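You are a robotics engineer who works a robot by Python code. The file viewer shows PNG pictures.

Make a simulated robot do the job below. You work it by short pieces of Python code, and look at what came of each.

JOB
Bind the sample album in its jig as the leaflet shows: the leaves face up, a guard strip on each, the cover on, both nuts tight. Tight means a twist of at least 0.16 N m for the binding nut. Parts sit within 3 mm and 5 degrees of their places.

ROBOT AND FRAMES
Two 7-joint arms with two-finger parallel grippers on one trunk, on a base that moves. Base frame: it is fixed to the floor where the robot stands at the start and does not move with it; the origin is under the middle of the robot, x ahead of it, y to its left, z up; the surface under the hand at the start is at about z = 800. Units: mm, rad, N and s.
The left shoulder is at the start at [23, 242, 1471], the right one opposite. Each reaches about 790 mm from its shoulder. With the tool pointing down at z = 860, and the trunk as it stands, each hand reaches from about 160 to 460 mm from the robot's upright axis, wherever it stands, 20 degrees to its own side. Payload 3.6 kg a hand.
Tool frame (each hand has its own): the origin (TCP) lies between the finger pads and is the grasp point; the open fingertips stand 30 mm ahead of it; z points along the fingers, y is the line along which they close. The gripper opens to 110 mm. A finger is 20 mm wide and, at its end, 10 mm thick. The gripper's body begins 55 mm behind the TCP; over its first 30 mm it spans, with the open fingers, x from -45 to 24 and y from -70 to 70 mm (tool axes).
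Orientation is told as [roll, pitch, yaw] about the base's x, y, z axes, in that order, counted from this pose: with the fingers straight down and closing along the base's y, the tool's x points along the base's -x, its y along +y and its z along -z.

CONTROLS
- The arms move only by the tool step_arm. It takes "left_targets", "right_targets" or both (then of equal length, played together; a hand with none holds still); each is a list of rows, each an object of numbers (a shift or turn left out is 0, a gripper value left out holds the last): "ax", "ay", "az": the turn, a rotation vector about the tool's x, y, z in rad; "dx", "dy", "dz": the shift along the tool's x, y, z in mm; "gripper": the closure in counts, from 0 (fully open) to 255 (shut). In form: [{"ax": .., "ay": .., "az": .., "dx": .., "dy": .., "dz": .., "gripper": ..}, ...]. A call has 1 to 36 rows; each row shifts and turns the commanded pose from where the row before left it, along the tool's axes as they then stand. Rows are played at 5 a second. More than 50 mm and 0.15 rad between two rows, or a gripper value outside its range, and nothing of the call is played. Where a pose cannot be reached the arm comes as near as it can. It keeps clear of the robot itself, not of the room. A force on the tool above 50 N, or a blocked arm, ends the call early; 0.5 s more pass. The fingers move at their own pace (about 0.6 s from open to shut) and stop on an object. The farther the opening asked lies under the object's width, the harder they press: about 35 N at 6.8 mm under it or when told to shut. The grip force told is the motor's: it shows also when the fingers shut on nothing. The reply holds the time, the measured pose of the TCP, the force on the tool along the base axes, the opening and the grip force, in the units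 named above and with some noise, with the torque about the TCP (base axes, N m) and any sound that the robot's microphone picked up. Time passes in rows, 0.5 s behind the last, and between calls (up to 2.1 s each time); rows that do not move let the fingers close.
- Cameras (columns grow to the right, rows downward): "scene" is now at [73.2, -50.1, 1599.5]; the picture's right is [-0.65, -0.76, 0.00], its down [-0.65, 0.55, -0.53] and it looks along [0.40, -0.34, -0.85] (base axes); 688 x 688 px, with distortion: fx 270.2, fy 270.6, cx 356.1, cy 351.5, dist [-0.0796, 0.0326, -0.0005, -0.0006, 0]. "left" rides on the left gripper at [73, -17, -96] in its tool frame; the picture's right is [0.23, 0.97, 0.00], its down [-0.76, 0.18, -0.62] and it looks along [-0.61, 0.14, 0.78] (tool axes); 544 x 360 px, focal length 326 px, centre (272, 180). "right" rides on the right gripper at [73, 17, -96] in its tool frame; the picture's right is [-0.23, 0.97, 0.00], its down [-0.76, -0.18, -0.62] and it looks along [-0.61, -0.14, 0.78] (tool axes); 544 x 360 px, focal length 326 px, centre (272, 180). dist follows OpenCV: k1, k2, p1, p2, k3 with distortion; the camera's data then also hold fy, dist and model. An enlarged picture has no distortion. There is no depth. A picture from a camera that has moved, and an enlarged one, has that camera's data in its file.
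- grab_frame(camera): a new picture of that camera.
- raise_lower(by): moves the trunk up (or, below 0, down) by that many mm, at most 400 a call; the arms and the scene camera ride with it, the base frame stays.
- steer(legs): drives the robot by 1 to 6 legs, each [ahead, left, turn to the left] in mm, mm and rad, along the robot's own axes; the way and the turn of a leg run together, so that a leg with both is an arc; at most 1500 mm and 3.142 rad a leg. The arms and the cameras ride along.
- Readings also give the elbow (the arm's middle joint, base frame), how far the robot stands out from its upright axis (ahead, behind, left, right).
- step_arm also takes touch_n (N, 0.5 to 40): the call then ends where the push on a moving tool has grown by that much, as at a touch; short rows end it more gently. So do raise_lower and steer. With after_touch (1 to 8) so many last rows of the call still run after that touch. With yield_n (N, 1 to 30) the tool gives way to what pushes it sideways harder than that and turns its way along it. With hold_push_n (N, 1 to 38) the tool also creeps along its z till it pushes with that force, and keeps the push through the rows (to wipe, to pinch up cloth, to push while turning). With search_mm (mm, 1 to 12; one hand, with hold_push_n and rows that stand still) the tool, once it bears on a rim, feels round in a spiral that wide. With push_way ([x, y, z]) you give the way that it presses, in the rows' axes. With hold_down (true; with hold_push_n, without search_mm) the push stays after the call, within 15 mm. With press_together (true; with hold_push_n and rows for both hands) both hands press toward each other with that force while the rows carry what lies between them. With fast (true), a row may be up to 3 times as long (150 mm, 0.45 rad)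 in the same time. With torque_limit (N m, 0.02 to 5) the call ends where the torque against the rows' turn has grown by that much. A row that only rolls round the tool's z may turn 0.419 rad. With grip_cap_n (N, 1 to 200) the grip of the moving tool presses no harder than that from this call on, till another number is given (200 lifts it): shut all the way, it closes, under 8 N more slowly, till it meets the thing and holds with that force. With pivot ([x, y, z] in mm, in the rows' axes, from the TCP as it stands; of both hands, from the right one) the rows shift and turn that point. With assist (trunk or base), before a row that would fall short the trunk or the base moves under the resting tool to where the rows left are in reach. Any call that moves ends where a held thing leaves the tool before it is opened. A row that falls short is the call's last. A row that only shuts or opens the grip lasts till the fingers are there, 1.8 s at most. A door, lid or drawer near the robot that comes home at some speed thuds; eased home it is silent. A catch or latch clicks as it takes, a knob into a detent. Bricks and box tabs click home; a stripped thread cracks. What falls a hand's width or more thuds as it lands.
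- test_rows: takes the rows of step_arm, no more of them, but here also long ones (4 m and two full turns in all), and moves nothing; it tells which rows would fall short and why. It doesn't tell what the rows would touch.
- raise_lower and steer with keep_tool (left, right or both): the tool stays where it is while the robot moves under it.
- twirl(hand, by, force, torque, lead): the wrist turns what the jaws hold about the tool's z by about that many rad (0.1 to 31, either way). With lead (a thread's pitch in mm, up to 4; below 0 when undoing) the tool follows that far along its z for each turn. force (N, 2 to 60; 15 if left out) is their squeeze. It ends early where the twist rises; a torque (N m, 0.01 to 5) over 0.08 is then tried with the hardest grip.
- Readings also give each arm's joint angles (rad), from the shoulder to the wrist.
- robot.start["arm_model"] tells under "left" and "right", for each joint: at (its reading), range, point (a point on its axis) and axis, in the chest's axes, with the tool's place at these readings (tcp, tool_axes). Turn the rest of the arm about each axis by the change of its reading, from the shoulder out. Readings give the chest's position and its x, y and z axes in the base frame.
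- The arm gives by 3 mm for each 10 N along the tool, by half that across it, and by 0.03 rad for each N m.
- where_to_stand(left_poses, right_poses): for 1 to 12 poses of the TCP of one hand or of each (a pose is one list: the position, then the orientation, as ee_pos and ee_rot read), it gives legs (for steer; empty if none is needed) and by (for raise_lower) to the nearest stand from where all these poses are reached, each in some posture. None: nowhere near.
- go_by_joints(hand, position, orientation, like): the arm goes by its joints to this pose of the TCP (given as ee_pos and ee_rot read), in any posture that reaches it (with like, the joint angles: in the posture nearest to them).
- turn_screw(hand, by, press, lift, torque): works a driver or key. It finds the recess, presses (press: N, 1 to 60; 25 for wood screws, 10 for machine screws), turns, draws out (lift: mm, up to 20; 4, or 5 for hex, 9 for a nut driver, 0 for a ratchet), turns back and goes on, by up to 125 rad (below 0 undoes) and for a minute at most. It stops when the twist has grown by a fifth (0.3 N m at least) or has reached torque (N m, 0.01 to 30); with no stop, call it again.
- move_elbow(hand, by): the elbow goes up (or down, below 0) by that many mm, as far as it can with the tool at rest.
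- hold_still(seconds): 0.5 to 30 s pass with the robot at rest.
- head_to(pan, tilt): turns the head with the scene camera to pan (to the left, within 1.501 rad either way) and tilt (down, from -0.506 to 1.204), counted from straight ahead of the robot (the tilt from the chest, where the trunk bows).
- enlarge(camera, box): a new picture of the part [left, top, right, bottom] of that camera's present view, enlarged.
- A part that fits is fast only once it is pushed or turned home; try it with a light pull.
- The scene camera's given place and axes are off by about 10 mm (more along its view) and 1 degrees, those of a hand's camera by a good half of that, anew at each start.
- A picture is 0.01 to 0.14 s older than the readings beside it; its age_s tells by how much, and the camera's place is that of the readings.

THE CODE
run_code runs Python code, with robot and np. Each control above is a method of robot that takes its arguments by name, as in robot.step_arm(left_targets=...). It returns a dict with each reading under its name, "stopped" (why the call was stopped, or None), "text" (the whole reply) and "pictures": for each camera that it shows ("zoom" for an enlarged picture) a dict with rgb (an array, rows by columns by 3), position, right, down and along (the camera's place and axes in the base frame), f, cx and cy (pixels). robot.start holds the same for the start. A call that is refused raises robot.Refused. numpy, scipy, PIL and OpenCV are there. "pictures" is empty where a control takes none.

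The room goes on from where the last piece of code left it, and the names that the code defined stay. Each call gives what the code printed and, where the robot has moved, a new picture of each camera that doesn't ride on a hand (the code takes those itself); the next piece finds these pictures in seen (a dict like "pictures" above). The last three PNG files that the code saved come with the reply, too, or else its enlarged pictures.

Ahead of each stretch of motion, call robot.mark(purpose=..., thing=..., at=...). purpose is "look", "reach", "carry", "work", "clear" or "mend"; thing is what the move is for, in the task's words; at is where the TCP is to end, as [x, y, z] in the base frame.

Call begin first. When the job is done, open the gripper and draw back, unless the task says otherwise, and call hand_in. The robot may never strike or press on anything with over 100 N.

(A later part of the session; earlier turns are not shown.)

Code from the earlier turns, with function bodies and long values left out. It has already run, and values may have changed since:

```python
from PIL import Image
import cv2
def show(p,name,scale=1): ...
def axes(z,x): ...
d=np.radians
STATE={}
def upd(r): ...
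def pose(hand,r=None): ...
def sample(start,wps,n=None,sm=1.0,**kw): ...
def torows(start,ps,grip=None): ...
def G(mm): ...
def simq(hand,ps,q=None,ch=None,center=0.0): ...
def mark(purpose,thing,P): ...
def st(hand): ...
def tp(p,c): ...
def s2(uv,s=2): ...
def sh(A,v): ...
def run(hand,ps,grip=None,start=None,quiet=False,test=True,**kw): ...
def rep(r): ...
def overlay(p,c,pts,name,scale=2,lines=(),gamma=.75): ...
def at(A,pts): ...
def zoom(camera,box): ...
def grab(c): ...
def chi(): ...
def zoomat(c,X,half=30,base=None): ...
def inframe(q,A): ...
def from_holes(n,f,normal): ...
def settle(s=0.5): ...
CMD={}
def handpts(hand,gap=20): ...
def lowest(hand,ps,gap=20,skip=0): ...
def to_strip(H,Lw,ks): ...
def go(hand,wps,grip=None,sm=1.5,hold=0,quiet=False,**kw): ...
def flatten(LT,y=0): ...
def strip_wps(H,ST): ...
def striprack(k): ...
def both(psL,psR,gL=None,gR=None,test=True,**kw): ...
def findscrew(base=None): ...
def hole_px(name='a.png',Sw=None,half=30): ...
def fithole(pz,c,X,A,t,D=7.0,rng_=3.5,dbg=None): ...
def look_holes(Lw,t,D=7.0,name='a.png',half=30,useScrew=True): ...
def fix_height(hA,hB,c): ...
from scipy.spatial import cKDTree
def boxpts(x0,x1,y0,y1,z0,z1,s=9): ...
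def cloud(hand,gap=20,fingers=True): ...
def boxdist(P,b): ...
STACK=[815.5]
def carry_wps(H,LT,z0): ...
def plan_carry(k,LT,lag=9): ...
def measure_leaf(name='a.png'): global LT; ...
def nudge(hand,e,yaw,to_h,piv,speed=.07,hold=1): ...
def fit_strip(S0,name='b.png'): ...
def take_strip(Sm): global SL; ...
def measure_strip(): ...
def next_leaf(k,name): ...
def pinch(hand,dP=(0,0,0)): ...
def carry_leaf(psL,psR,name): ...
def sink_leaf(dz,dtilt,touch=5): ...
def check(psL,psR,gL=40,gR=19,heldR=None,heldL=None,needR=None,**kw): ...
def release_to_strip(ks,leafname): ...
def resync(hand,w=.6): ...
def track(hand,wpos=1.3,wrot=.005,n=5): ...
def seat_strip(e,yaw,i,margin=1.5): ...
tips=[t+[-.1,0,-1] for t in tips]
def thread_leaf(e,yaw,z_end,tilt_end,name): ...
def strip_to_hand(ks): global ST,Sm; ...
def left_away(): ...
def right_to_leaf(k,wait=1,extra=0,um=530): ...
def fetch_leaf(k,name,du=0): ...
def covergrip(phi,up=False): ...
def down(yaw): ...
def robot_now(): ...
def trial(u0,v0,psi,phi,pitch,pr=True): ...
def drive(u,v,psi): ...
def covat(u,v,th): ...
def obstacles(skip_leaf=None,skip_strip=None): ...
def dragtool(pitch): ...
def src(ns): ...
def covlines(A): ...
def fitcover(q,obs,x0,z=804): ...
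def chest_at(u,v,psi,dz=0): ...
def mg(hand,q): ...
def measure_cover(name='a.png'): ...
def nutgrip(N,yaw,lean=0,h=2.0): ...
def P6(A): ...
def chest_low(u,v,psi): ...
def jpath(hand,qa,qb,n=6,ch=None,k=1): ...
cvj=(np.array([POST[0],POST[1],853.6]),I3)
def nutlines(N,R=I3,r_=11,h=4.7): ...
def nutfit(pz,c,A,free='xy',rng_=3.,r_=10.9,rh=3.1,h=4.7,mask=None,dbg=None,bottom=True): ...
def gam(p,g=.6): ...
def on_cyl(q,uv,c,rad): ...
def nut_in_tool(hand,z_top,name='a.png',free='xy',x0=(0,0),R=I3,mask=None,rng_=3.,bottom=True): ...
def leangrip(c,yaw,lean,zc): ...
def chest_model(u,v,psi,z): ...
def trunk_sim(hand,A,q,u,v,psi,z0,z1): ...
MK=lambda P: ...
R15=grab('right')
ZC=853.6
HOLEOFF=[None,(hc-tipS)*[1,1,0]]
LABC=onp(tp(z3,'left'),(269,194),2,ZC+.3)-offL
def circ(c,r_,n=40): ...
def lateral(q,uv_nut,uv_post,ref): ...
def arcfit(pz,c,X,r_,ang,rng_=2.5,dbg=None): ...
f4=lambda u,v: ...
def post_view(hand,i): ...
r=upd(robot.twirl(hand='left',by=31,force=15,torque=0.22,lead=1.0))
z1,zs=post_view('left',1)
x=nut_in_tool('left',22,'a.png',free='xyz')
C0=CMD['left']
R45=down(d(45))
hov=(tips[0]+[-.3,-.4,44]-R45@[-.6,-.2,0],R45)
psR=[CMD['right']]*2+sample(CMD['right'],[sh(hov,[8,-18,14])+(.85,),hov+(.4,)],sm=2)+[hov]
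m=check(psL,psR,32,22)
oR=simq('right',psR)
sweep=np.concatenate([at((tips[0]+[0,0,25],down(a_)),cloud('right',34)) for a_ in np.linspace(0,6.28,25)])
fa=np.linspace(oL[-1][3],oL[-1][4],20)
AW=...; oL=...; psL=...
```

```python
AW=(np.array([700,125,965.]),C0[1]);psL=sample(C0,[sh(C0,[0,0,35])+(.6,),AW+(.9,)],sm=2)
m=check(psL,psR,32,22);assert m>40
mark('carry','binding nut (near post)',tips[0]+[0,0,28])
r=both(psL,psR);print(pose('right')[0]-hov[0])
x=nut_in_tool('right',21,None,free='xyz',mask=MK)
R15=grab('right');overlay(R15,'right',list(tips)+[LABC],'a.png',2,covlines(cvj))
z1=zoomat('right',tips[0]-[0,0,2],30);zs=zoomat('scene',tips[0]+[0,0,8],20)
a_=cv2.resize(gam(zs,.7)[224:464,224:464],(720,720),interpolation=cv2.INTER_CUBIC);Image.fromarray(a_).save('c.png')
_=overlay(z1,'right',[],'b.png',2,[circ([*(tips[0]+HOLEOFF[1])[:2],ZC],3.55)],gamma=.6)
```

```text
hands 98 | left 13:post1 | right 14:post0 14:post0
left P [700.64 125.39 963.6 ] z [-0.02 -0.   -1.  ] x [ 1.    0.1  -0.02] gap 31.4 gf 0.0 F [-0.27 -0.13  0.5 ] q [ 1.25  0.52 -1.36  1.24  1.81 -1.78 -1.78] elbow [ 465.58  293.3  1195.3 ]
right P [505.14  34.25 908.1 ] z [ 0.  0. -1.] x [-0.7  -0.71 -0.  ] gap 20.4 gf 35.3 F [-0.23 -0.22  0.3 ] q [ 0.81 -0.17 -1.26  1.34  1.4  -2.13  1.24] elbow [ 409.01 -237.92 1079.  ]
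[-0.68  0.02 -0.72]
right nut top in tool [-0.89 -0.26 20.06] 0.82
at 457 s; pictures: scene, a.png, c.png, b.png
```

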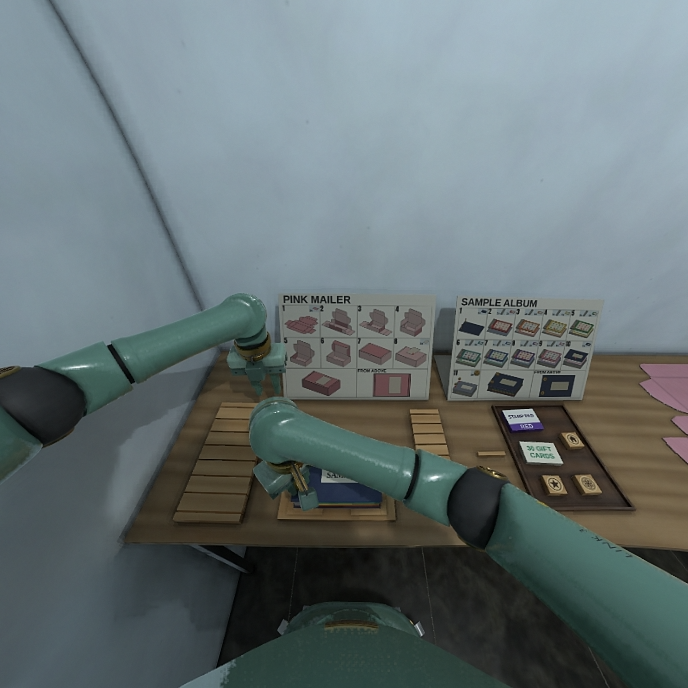

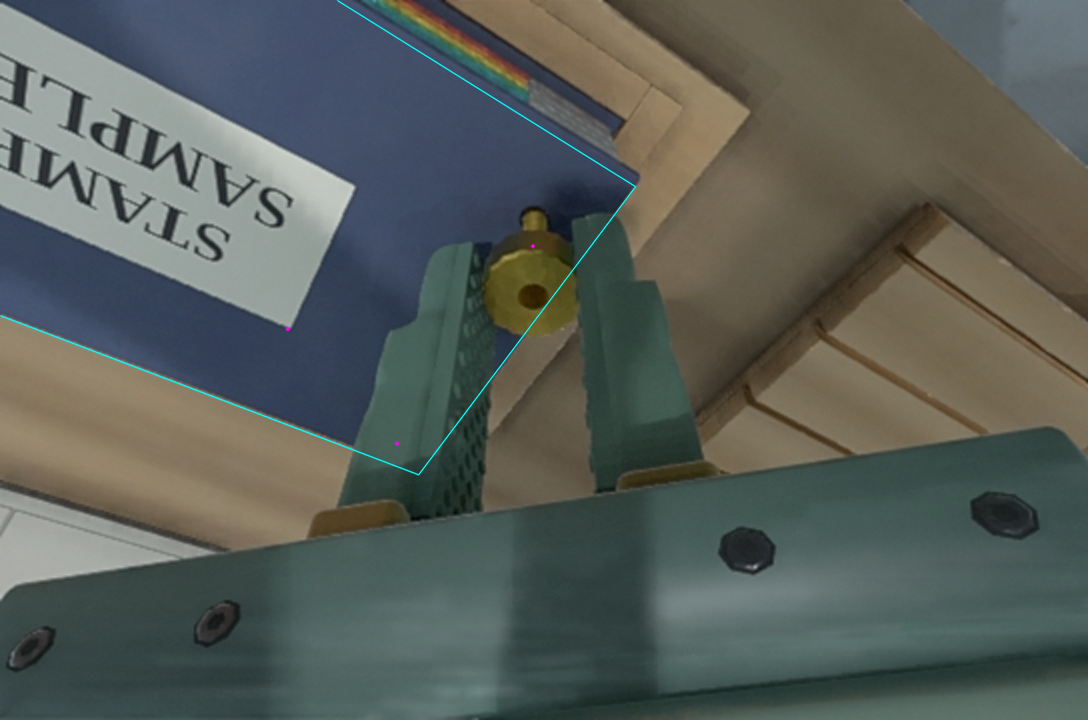

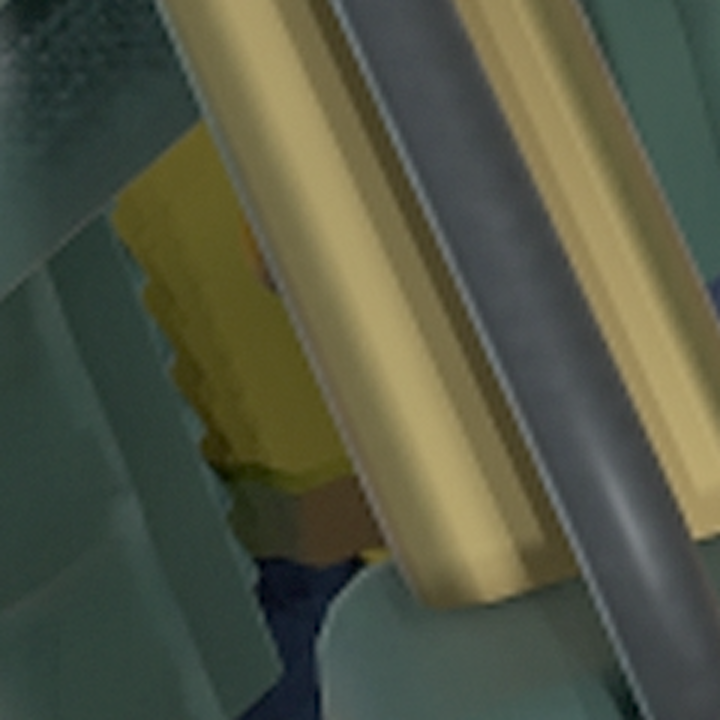

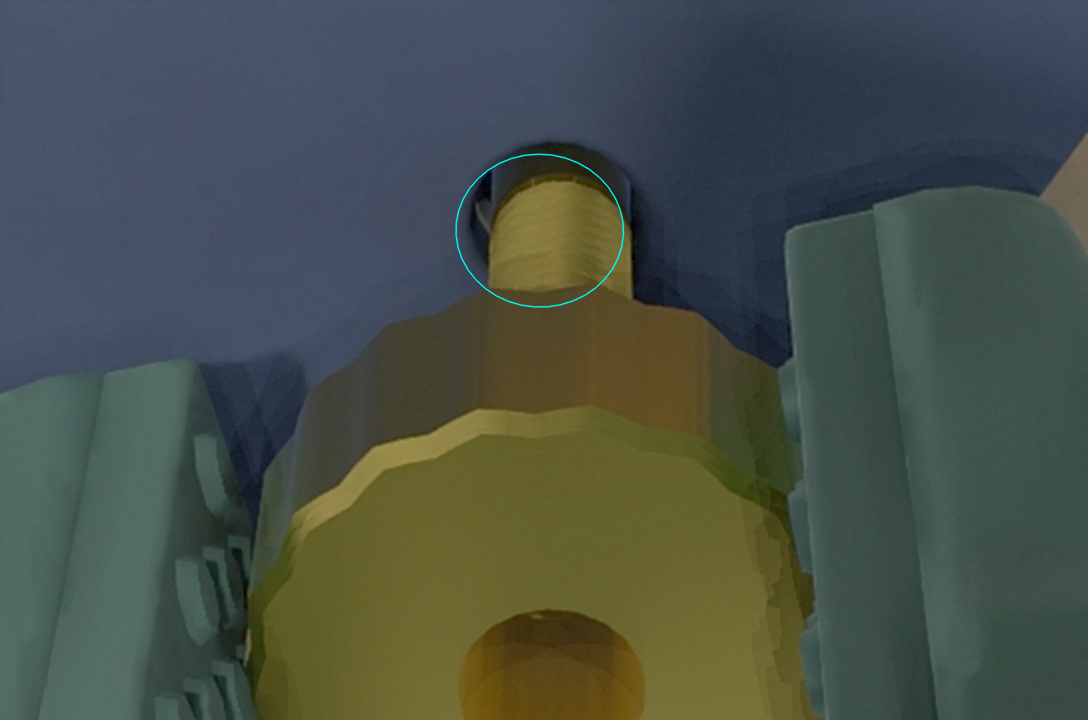

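```python
H=pose('right');q1_=tp(z1,'right')
xr=np.array([-0.9,-.25,20.3])
n1,e1=lateral(q1_,s2((552,688)),s2((561,260)),tips[0]);print('across',n1,e1)
dbg=[];hc,s_=arcfit(z1,'right',np.array([*(tips[0]+HOLEOFF[1])[:2],ZC]),3.55,1.4,dbg=dbg)
print('hole seen - known',hc-HOLEOFF[1]-tips[0],'nut - post',at(H,xr)[0]-(hc-HOLEOFF[1]))
z3=zoomat('right',LABC,30);z4=zoomat('right',[485,51,ZC],30)
Image.fromarray(np.hstack([overlay(z3,'right',[LABC],None,1),overlay(z4,'right',[],None,1,covlines(cvj))])).save('b.png')
L16=grab('left');overlay(L16,'left',list(tips),'a.png',2,covlines(cvj))
```

```text
across [-0.53  0.85] -0.3821859993490787
hole seen - known [ -0.72   0.09 -11.22] nut - post [-0.   -0.24 34.2 ]
at 457 s; pictures: b.png, a.png
```

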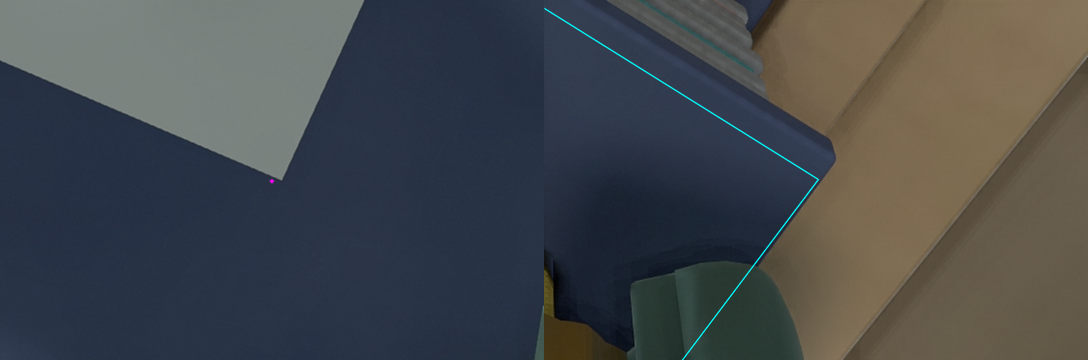

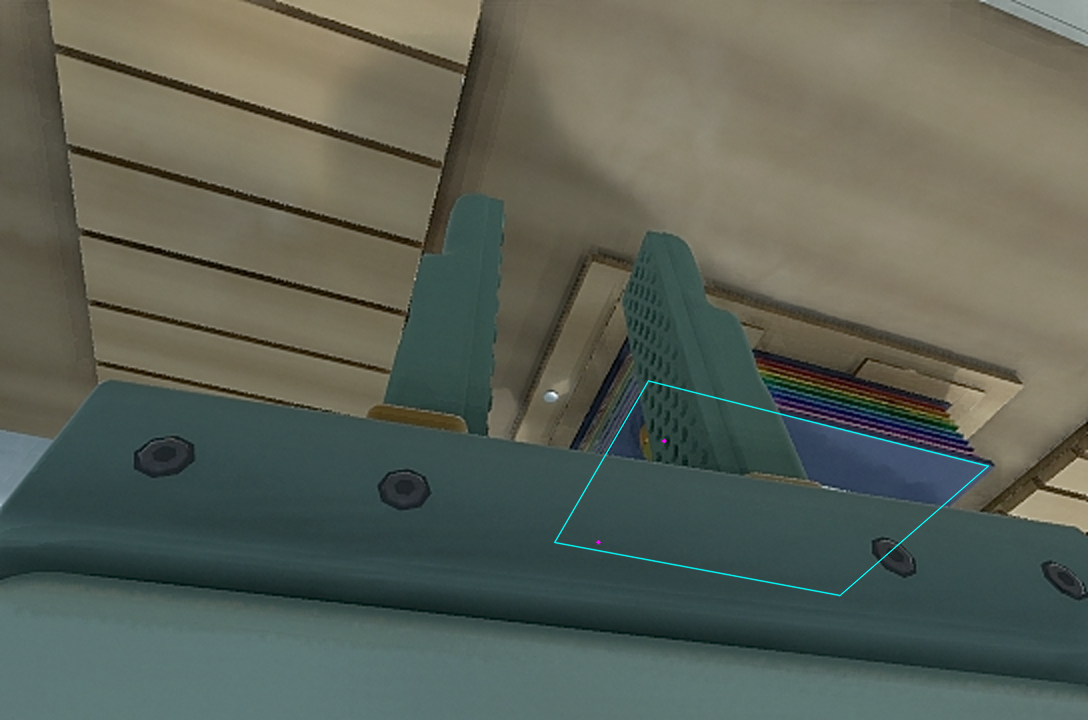

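```python
tgt=sh(CMD['right'],[-.15,.25,-7])
mark('carry','binding nut (near post)',tgt[0])
r=go('right',[tgt+(.12,)],sm=1,hold=1);print(pose('right')[0]-tgt[0])
H=pose('right');z1=zoomat('right',tips[0]-[0,0,2],30)
dbg=[];hc,s_=arcfit(z1,'right',np.array([*(tips[0]+HOLEOFF[1])[:2],ZC]),3.55,1.15,dbg=dbg)
print('hole seen - known',hc-HOLEOFF[1]-tips[0],'nut - post',at(H,xr)[0]-(hc-HOLEOFF[1]))
Image.fromarray(cv2.resize(dbg[0],None,fx=2,fy=2,interpolation=cv2.INTER_CUBIC)).save('a.png')
z3=zoomat('right',LABC,30);overlay(z3,'right',[LABC],'b.png',1)
```

```text
right P [505.45  34.06 901.3 ] z [ 0.  0. -1.] x [-0.7  -0.71 -0.  ] gap 20.4 gf 34.9 F [-0.4  -0.08 -0.5 ] q [ 0.8  -0.17 -1.26  1.32  1.37 -2.1   1.21] elbow [ 406.31 -238.52 1077.5 ]
[-0.22 -0.41 -0.52]
hole seen - known [  0.    -0.66 -11.22] nut - post [-0.41  0.32 27.4 ]
at 458 s; pictures: scene, a.png, b.png
```

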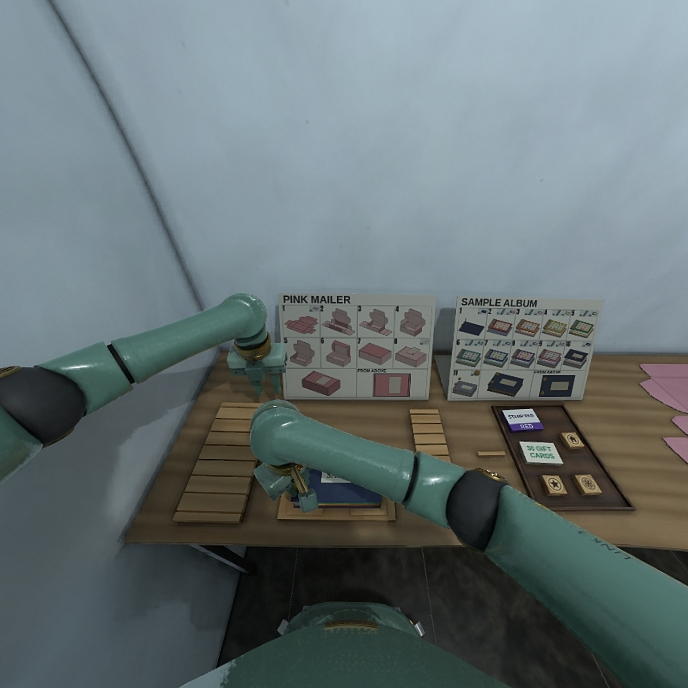

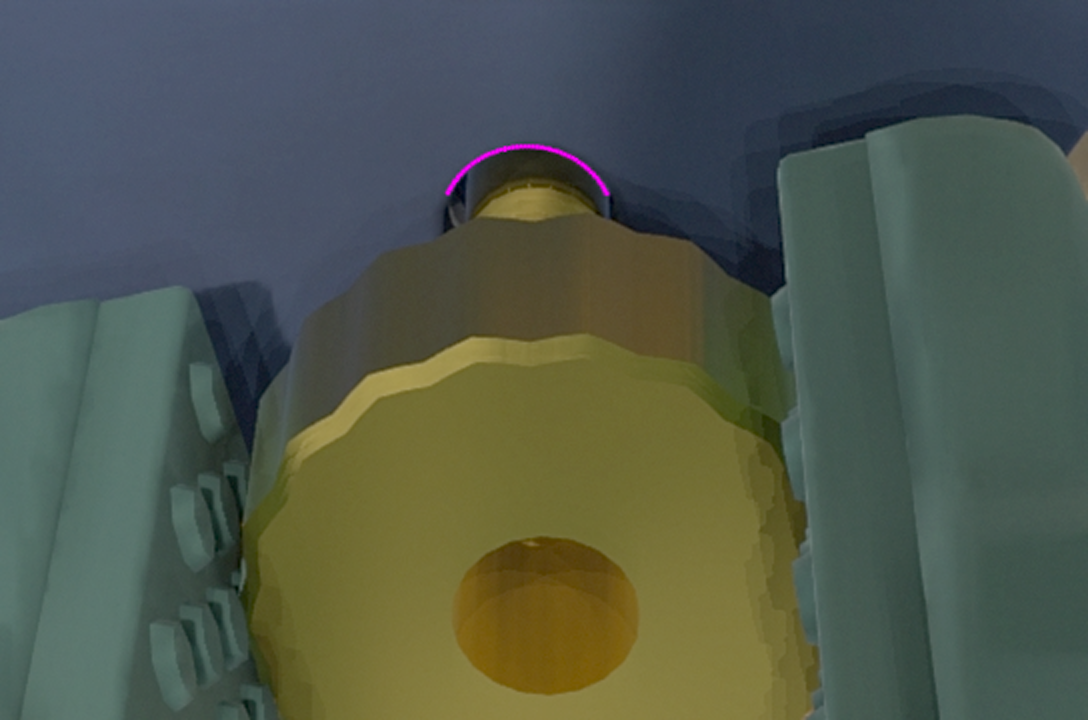

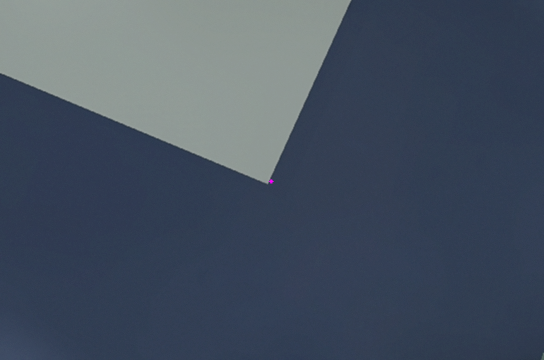

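```python
C0=CMD['right'];z0=pose('right')[0][2]
ps=[sh(C0,[.2,-.25,-k]) for k in(1,2.3,3.6,4.9,6.2,7.4,8.4,9.3,10.2,11)]
mark('carry','binding nut (near post)',C0[0]-[0,0,8.5])
r=run('right',ps,start=C0,touch_n=4);print(r['stopped'],pose('right')[0][2]-z0,STATE['right_torque'])
CMD['right']=pose('right') if r['stopped'] else ps[-1]
x=nut_in_tool('right',21,'a.png',free='xyz',mask=MK);print(at(pose('right'),x))
z3=zoomat('right',LABC,30);_=overlay(z3,'right',[LABC],'b.png',1)
```

```text
STOP: stopped in row 9 (right hand): the force on the tool changed by as much as was asked; the commanded pose now lies on the row's line, as far along as the tool got ["stopped in row 9 (right hand): the force on the tool changed by as much as was asked; the commanded pose now lies on the row's line, as far along as the tool got"]
right P [505.38  34.69 892.1 ] z [ 0.  0. -1.] x [-0.7  -0.71 -0.  ] gap 20.4 gf 34.8 F [-0.95 -0.56 -0.8 ] q [ 0.79 -0.17 -1.27  1.3   1.34 -2.07  1.19] elbow [ 406.48 -238.66 1072.4 ]
stopped in row 9 (right hand): the force on the tool changed by as much as was asked; the commanded pose now lies on the row's line, as far along as the tool got -9.199999999999932 [-0.08, 0.03, -0.04]
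right nut top in tool [-0.74 -0.19 19.89] 0.87
[[506.07  35.1  872.21]]
at 461 s; pictures: scene, a.png, b.png
```

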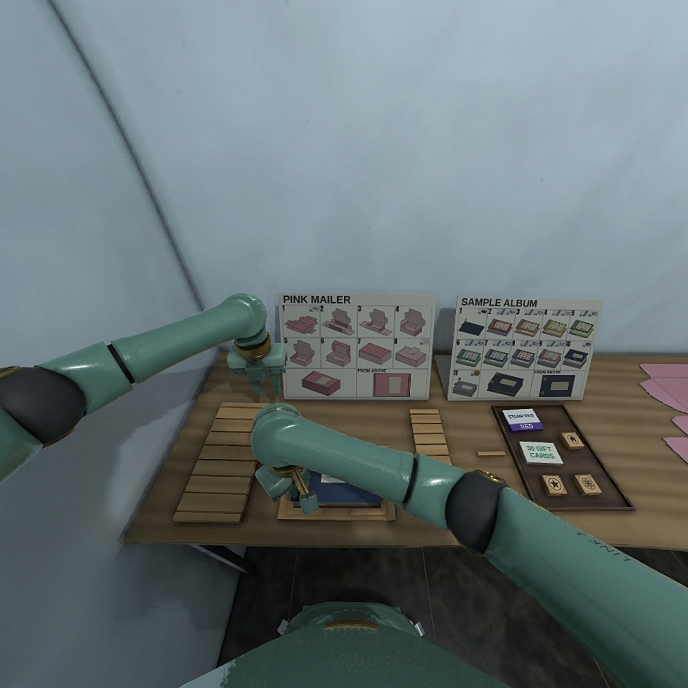

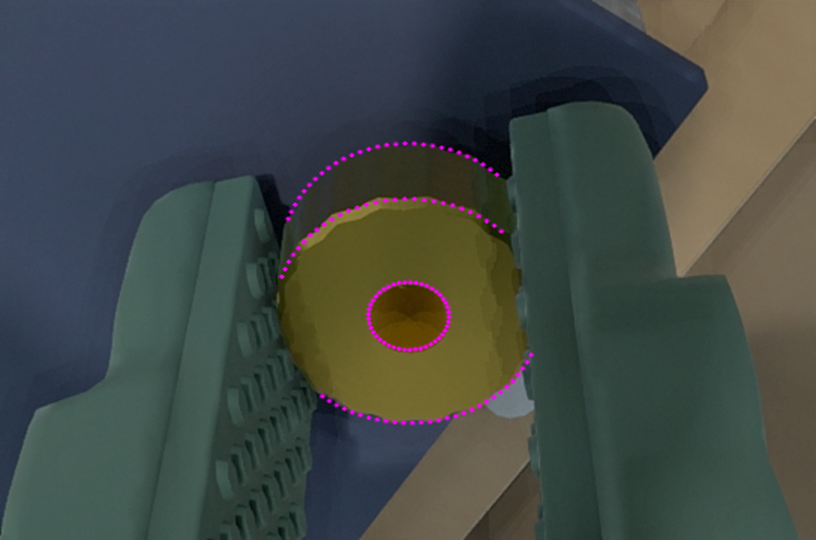

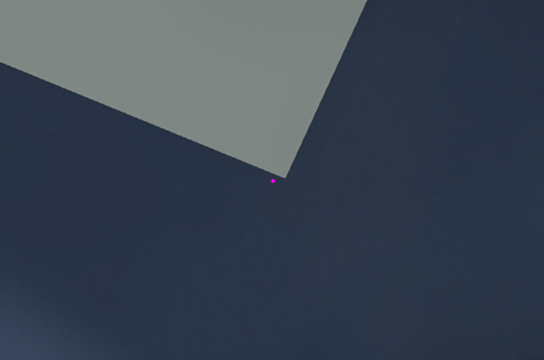

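```python
mark('work','binding nut (near post)',pose('right')[0]-[0,0,4])
r=upd(robot.twirl(hand='right',by=31,force=15,torque=0.22,lead=1.0));rep(r)
st('right');print(r['t'],r['right_torque'],[l for l in r['text'].split('\n') if 'allow' in l])
x=nut_in_tool('right',22,'a.png',free='xyz');print('nut top at',at(pose('right'),x)[0])
R15=grab('right');_=overlay(R15,'right',list(tips),'b.png',2,covlines(cvj))
```

```text
STOP: None ['fingers rolled: 20.089', 'strokes: 7']
right P [506.    34.77 891.1 ] z [ 0. -0. -1.] x [-0.9   0.43 -0.  ] gap 32.7 gf 0.1 F [0.77 0.25 0.  ] q [ 1.05 -0.14 -1.6   1.29  1.54 -1.78  2.46] elbow [ 451.3  -246.34 1126.4 ]
524.6 [-0.02, -0.02, 0.01] []
right nut top in tool [-0.54 -0.34 20.89] 1.1
nut top at [506.38  34.15 870.21]
at 525 s; pictures: scene, a.png, b.png
```

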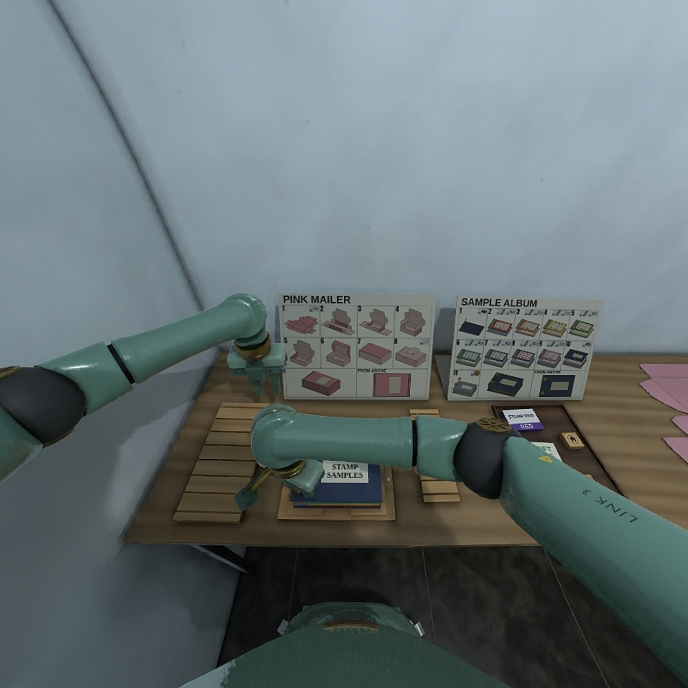

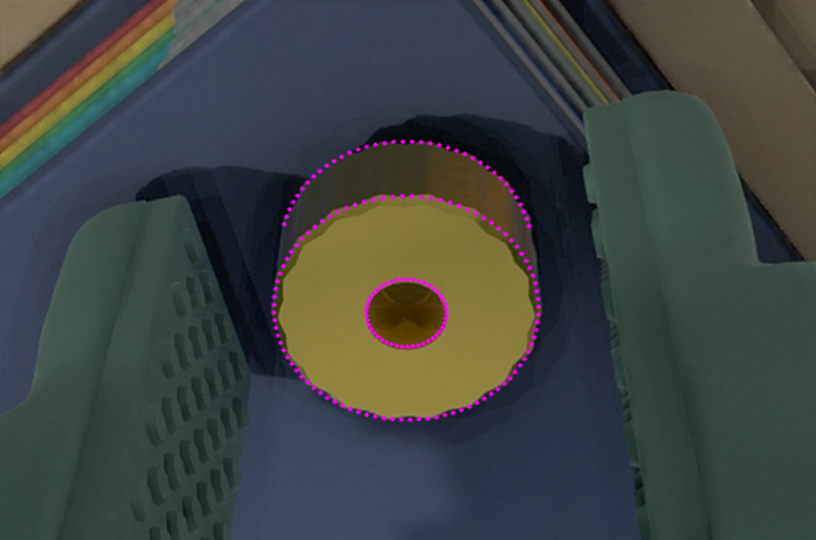

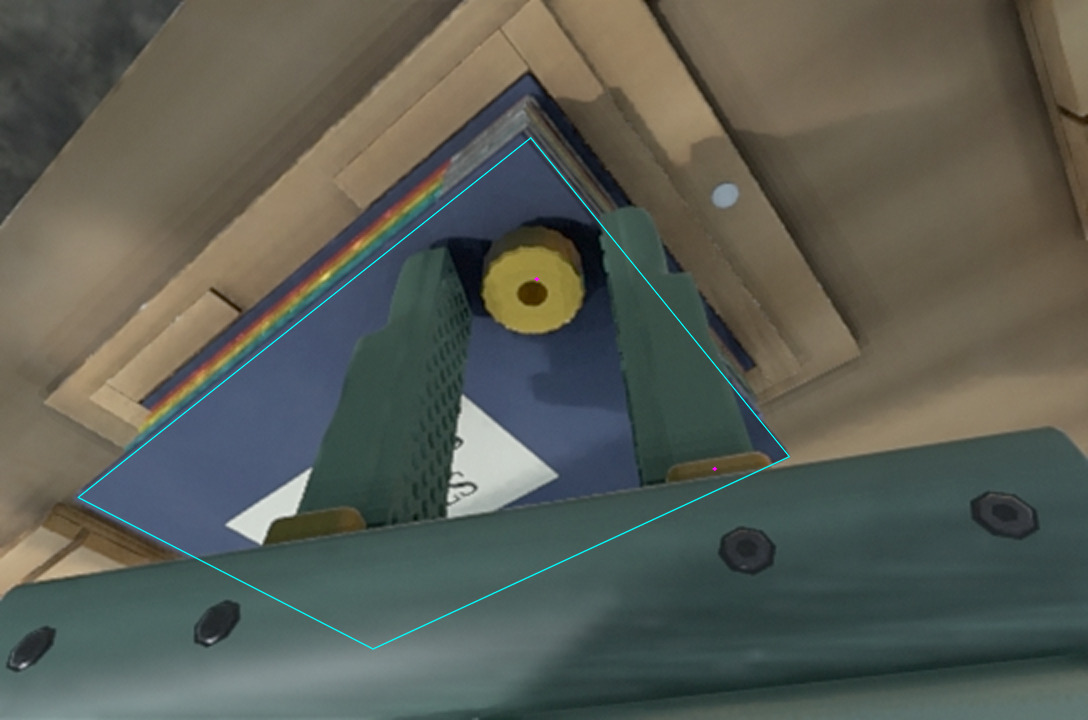

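```python
mark('work','binding nut (near post)',pose('right')[0]-[0,0,2.5])
r=upd(robot.twirl(hand='right',by=31,force=15,torque=0.22,lead=1.0));rep(r)
st('right');print(r['t'],r['right_torque'])
x=nut_in_tool('right',22,'a.png',free='xyz');print('nut top at',at(pose('right'),x)[0])
R15=grab('right');_=overlay(R15,'right',list(tips),'b.png',2,covlines(cvj))
```

```text
STOP: the twist at the wrist rose to the torque asked for ['fingers rolled: 8.901', 'strokes: 5', 'stopped: the twist at the wrist rose to the torque asked for']
right P [508.39  35.33 888.2 ] z [-0.01 -0.01 -1.  ] x [-1.   -0.06  0.01] gap 32.7 gf 0.0 F [ 0.45  0.21 -0.3 ] q [ 1.01 -0.15 -1.55  1.27  1.52 -1.82  1.94] elbow [ 443.23 -244.94 1117.9 ]
567.2 [0.0, 0.01, -0.01]
right nut top in tool [ 0.27 -0.31 19.7 ] 1.07
nut top at [508.03  34.84 868.51]
at 567 s; pictures: scene, a.png, b.png
```

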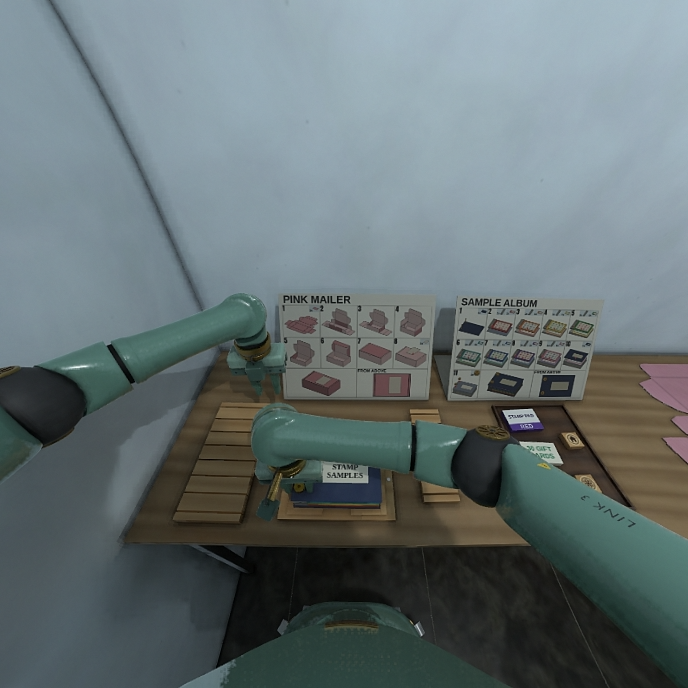

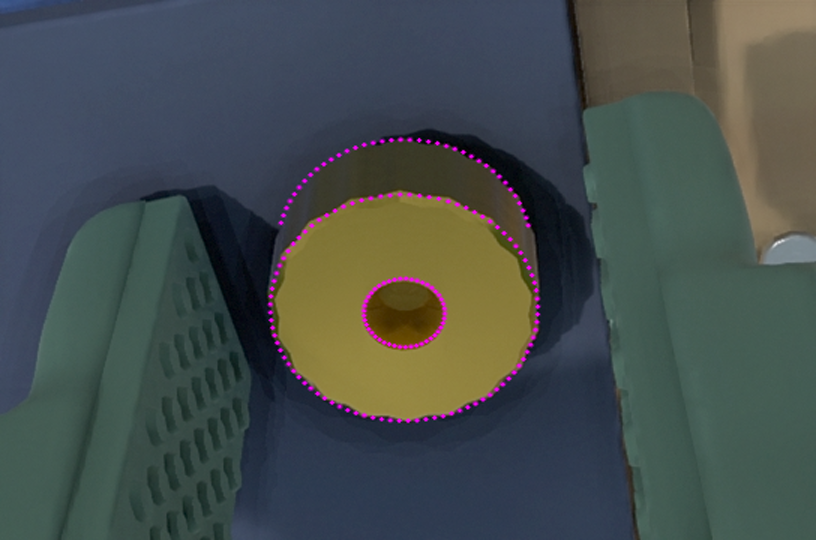

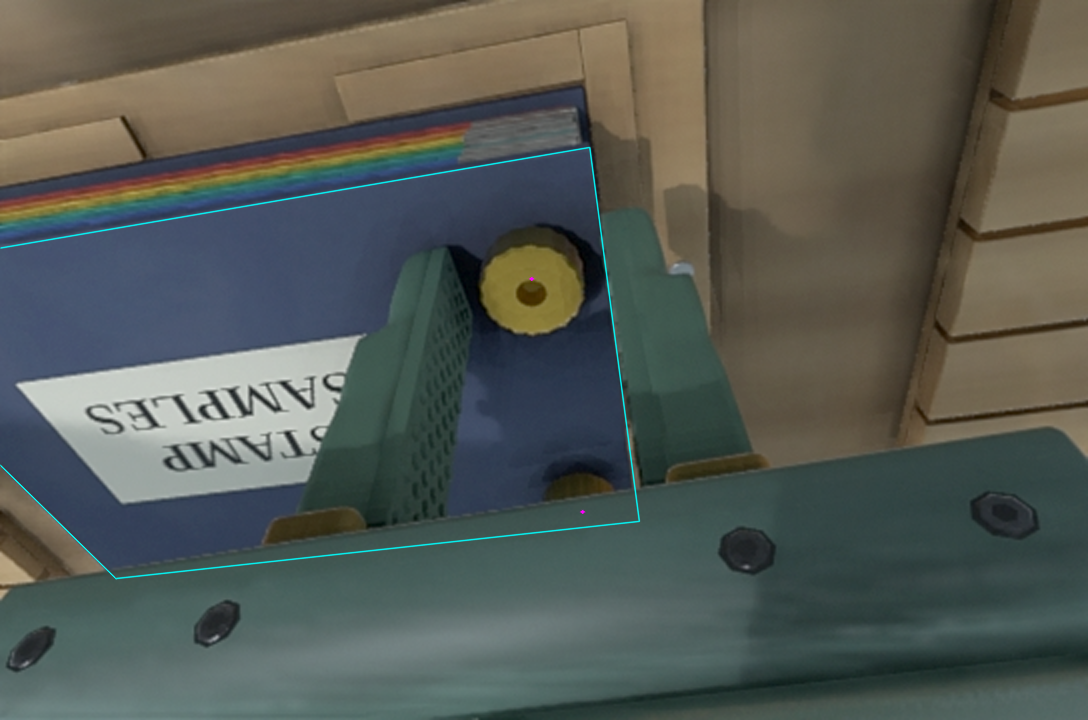

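```python
zf=zoom('right',[245,205,335,265]);q_=tp(zf,'right');print(q_['position'])
cN=np.array([tips[1][0],tips[1][1],0.])
a=overlay(zf,'right',[],None,1.5,[],gamma=.45)
b=overlay(zf,'right',[],None,1.5,[circ(cN+[0,0,858.5],11),circ(cN+[0,0,854.5],7)],gamma=.45)
Image.fromarray(np.vstack([a,b])).save('a.png')
zs=zoomat('scene',tips[0]-[0,0,10],20);Image.fromarray(cv2.resize(gam(zs,.6)[170:520,170:520],(875,875),interpolation=cv2.INTER_CUBIC)).save('b.png')
```

```text
[434.53  50.05 985.48]
at 567 s; pictures: a.png, b.png
```

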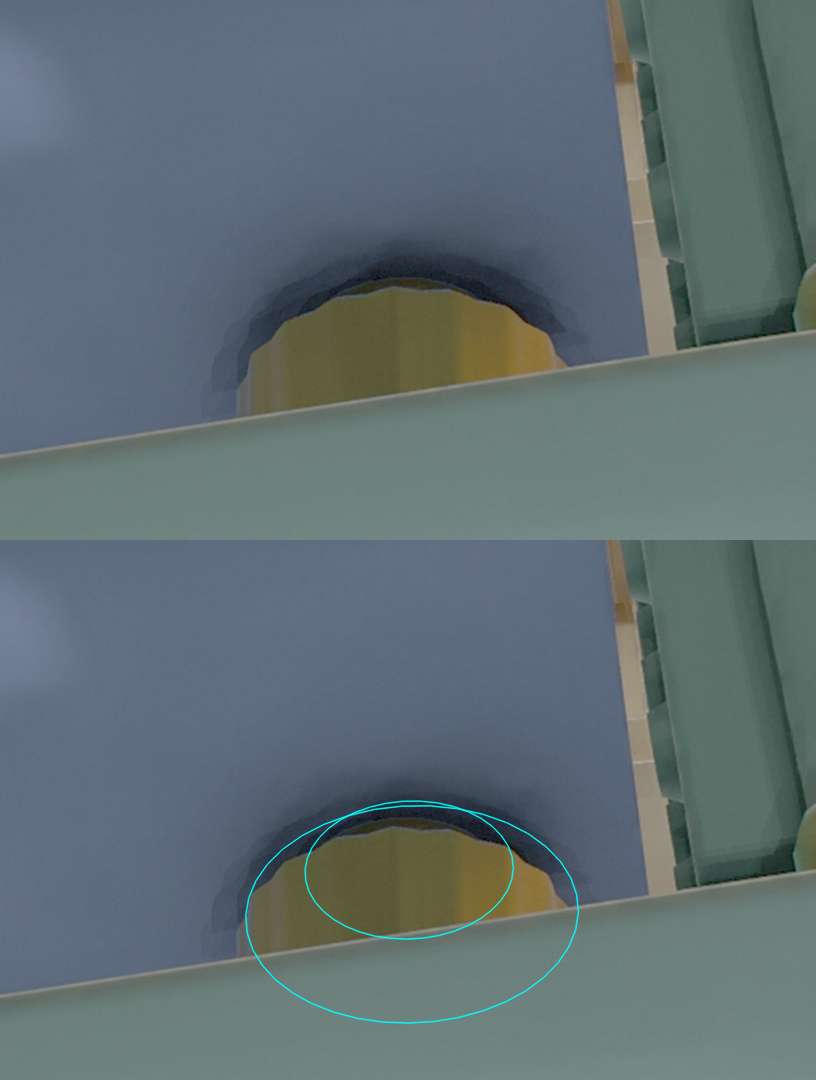

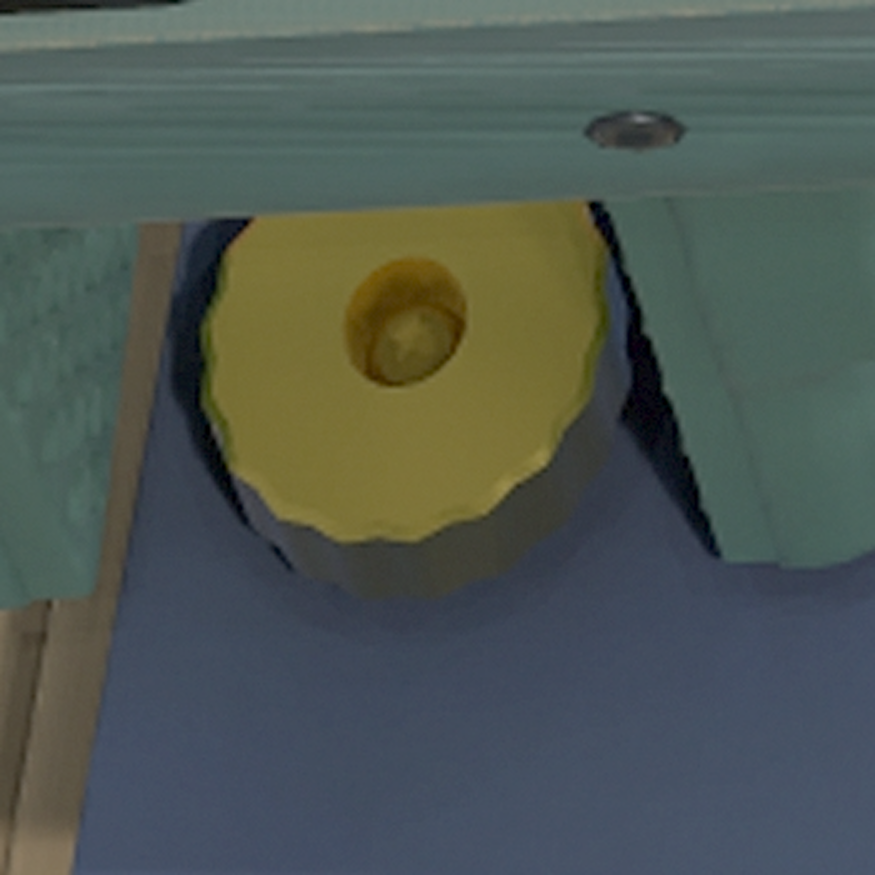

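```python
CMD['right']=pose('right');C0=CMD['right']
RF=(np.array([455,-185,935.]),axes([.33,.72,-.6],[-.25,-.53,-.8]))
psR=sample(C0,[sh(C0,[0,0,35])+(.6,),RF],sm=2)
Rv=axes([0,0,-1],CMD['left'][1][:,0]);hovL=(np.array([586.2,34.8,888.5+22]),Rv)
psL=[CMD['left']]*6+sample(CMD['left'],[sh(hovL,[8,6,16])+(.7,),hovL+(.35,)],sm=2)+[hovL]
STACK[0]=855;m=check(psL,psR,42,33);print(len(psL),len(psR))
oR=simq('right',psR);print([o[0].round(2) for o in oR[::4]],oR[-1][0].round(2),max(o[1] for o in oR),oR[-1][3])
Hf=RF;cam_=at(Hf,[73,17,-96])[0]
for t_ in tips: dd=Hf[1].T@(t_-[0,0,8]-cam_);print('angle from z',np.degrees(np.arctan2(-dd[0],dd[2])),np.degrees(np.arctan2(dd[1],dd[2])))
print(robot.test_rows(left_targets=torows(CMD['left'],psL+[psL[-1]]*max(0,len(psR)-len(psL))),right_targets=torows(C0,psR+[psR[-1]]*max(0,len(psL)-len(psR))))['text'])
```

```text
hands 98 | left  | right 9:stack
16 15
[array([ 1.02, -0.15, -1.55,  1.28,  1.53, -1.83,  1.95]), array([ 1.03,  0.11, -1.56,  1.74,  1.37, -1.79,  1.9 ]), array([ 0.94,  0.54, -1.62,  2.15,  0.86, -1.4 ,  1.47]), array([ 0.89,  0.97, -1.72,  2.26,  0.36, -0.63,  0.92])] [ 0.89  1.06 -1.75  2.24  0.25 -0.4   0.79] 0.018241473182899936 [ 322.01 -575.15 1172.73]
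angle from z 24.262900552207817 5.0227555530560615
angle from z 25.43805959391117 -7.29507777379251
every row is in reach
at 567 s; pictures: scene
```

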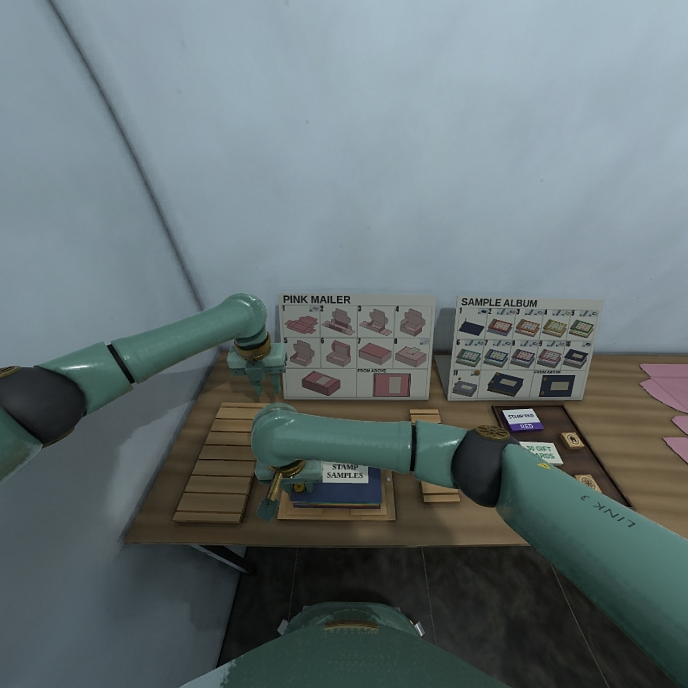

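```python
m=check(psL[4:],psR[4:],42,110);assert m>50
mark('reach','binding nut (far post, to test its twist; the right hand draws back)',hovL[0]-[0,0,22])
r=both(psL,psR,gL={8:G(42)},gR={5:0})
print(pose('left')[0]-hovL[0])
x=nut_in_tool('left',42,'a.png',free='xyz',rng_=4);print('nut top at',at(pose('left'),x)[0])
R17=grab('right');show(R17,'c.png',2)
zn=zoomat('right',tips[0]-[0,0,8],18,R17);zf=zoomat('right',tips[1]-[0,0,8],18,R17)
Image.fromarray(cv2.resize(np.hstack([gam(zn,.55),gam(zf,.55)])[::-1,::-1],None,fx=1.3,fy=1.3,interpolation=cv2.INTER_CUBIC)).save('b.png')
```

```text
hands 163 | left  | right 
left P [586.18  35.29 911.  ] z [-0. -0. -1.] x [ 1.   0.1 -0. ] gap 42.7 gf 0.1 F [-0.44  0.23  0.  ] q [ 1.11  0.5  -1.49  1.64  1.62 -1.72 -1.35] elbow [ 451.47  286.89 1151.4 ]
right P [ 452.09 -184.99  936.7 ] z [ 0.34  0.72 -0.61] x [-0.26 -0.55 -0.8 ] gap 109.8 gf 0.1 F [-0.46 -0.66  1.2 ] q [ 0.88  1.06 -1.74  2.26  0.26 -0.43  0.8 ] elbow [ 321.12 -578.24 1171.1 ]
[-0.02  0.49  0.5 ]
left nut top in tool [-2.51  3.12 46.73] 1.16
nut top at [583.85  31.94 864.28]
at 571 s; pictures: scene, a.png, c.png, b.png
```

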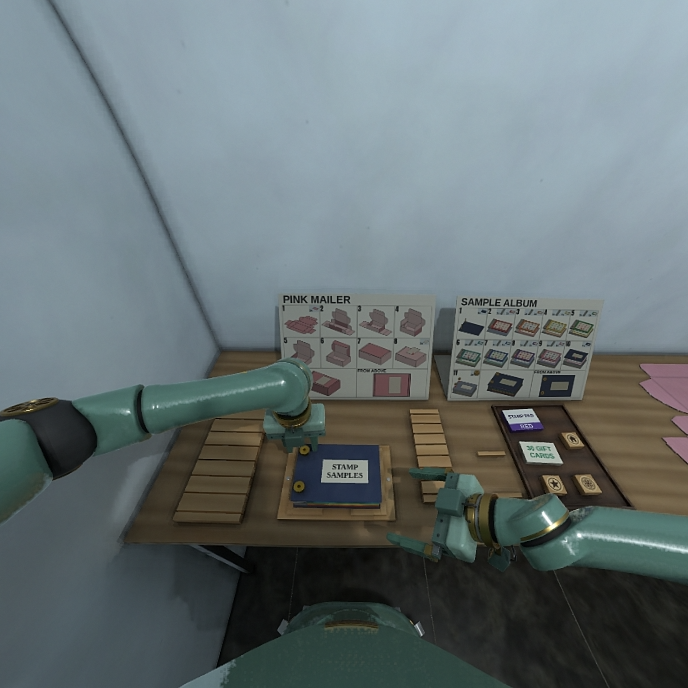

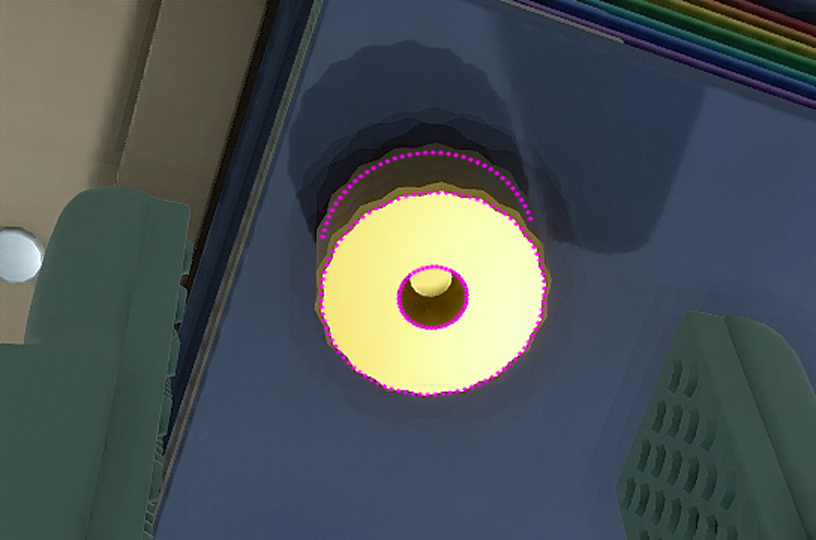

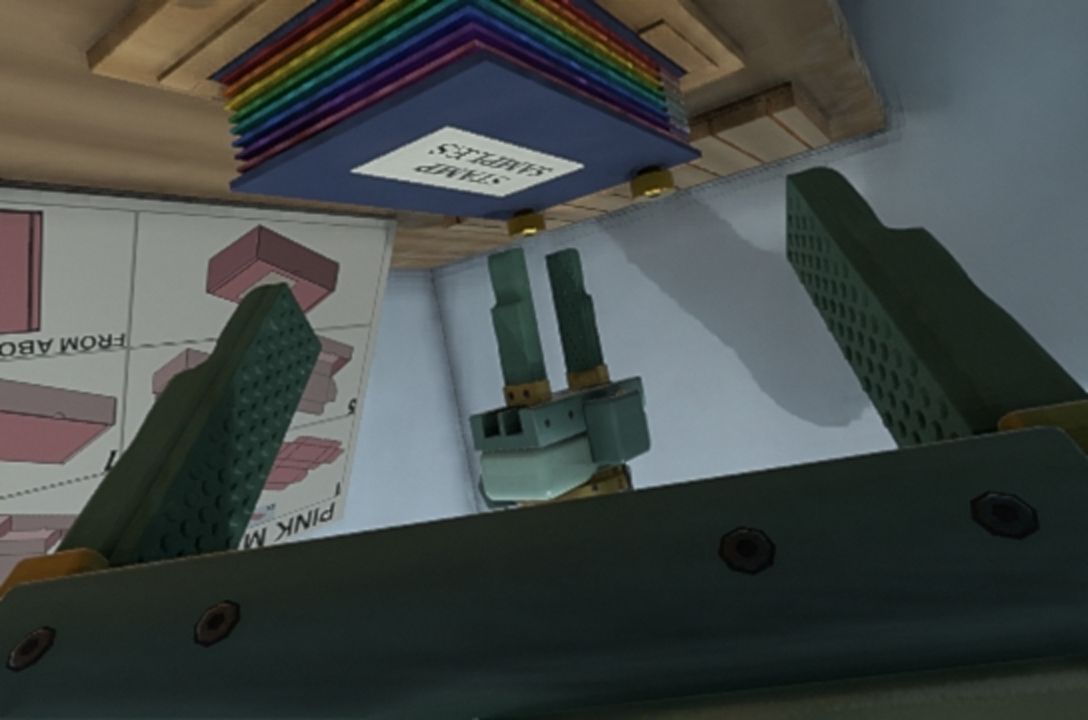

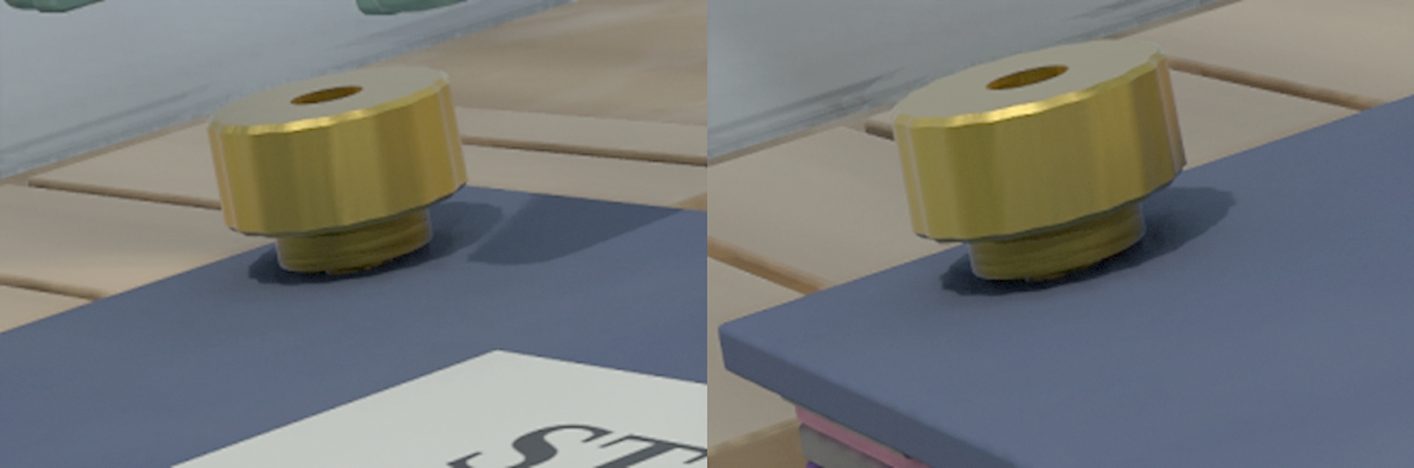

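```python
zn=zoomat('right',tips[0]-[0,0,10],12,R17);zf=zoomat('right',tips[1]-[0,0,10],12,R17)
Image.fromarray(np.vstack([cv2.resize(gam(z_,.5)[::-1,::-1],None,fx=2,fy=2,interpolation=cv2.INTER_CUBIC)[100:620] for z_ in(zn,zf)])).save('a.png')
zsp=zoomat('right',[487,30,832],32,R17);Image.fromarray(cv2.resize(gam(zsp,.5)[::-1,::-1],None,fx=2.2,fy=2.2,interpolation=cv2.INTER_CUBIC)).save('b.png')
zl=zoom('left',[230,0,410,120]);Image.fromarray(cv2.resize(gam(zl,.55),None,fx=2.2,fy=2.2,interpolation=cv2.INTER_CUBIC)).save('c.png')
print(tp(zn,'right')['position'],zn['f'],zsp['f'])
```

```text
[ 383.99 -287.43  937.07] 4892.1 1834.5
at 571 s; pictures: a.png, b.png, c.png
```

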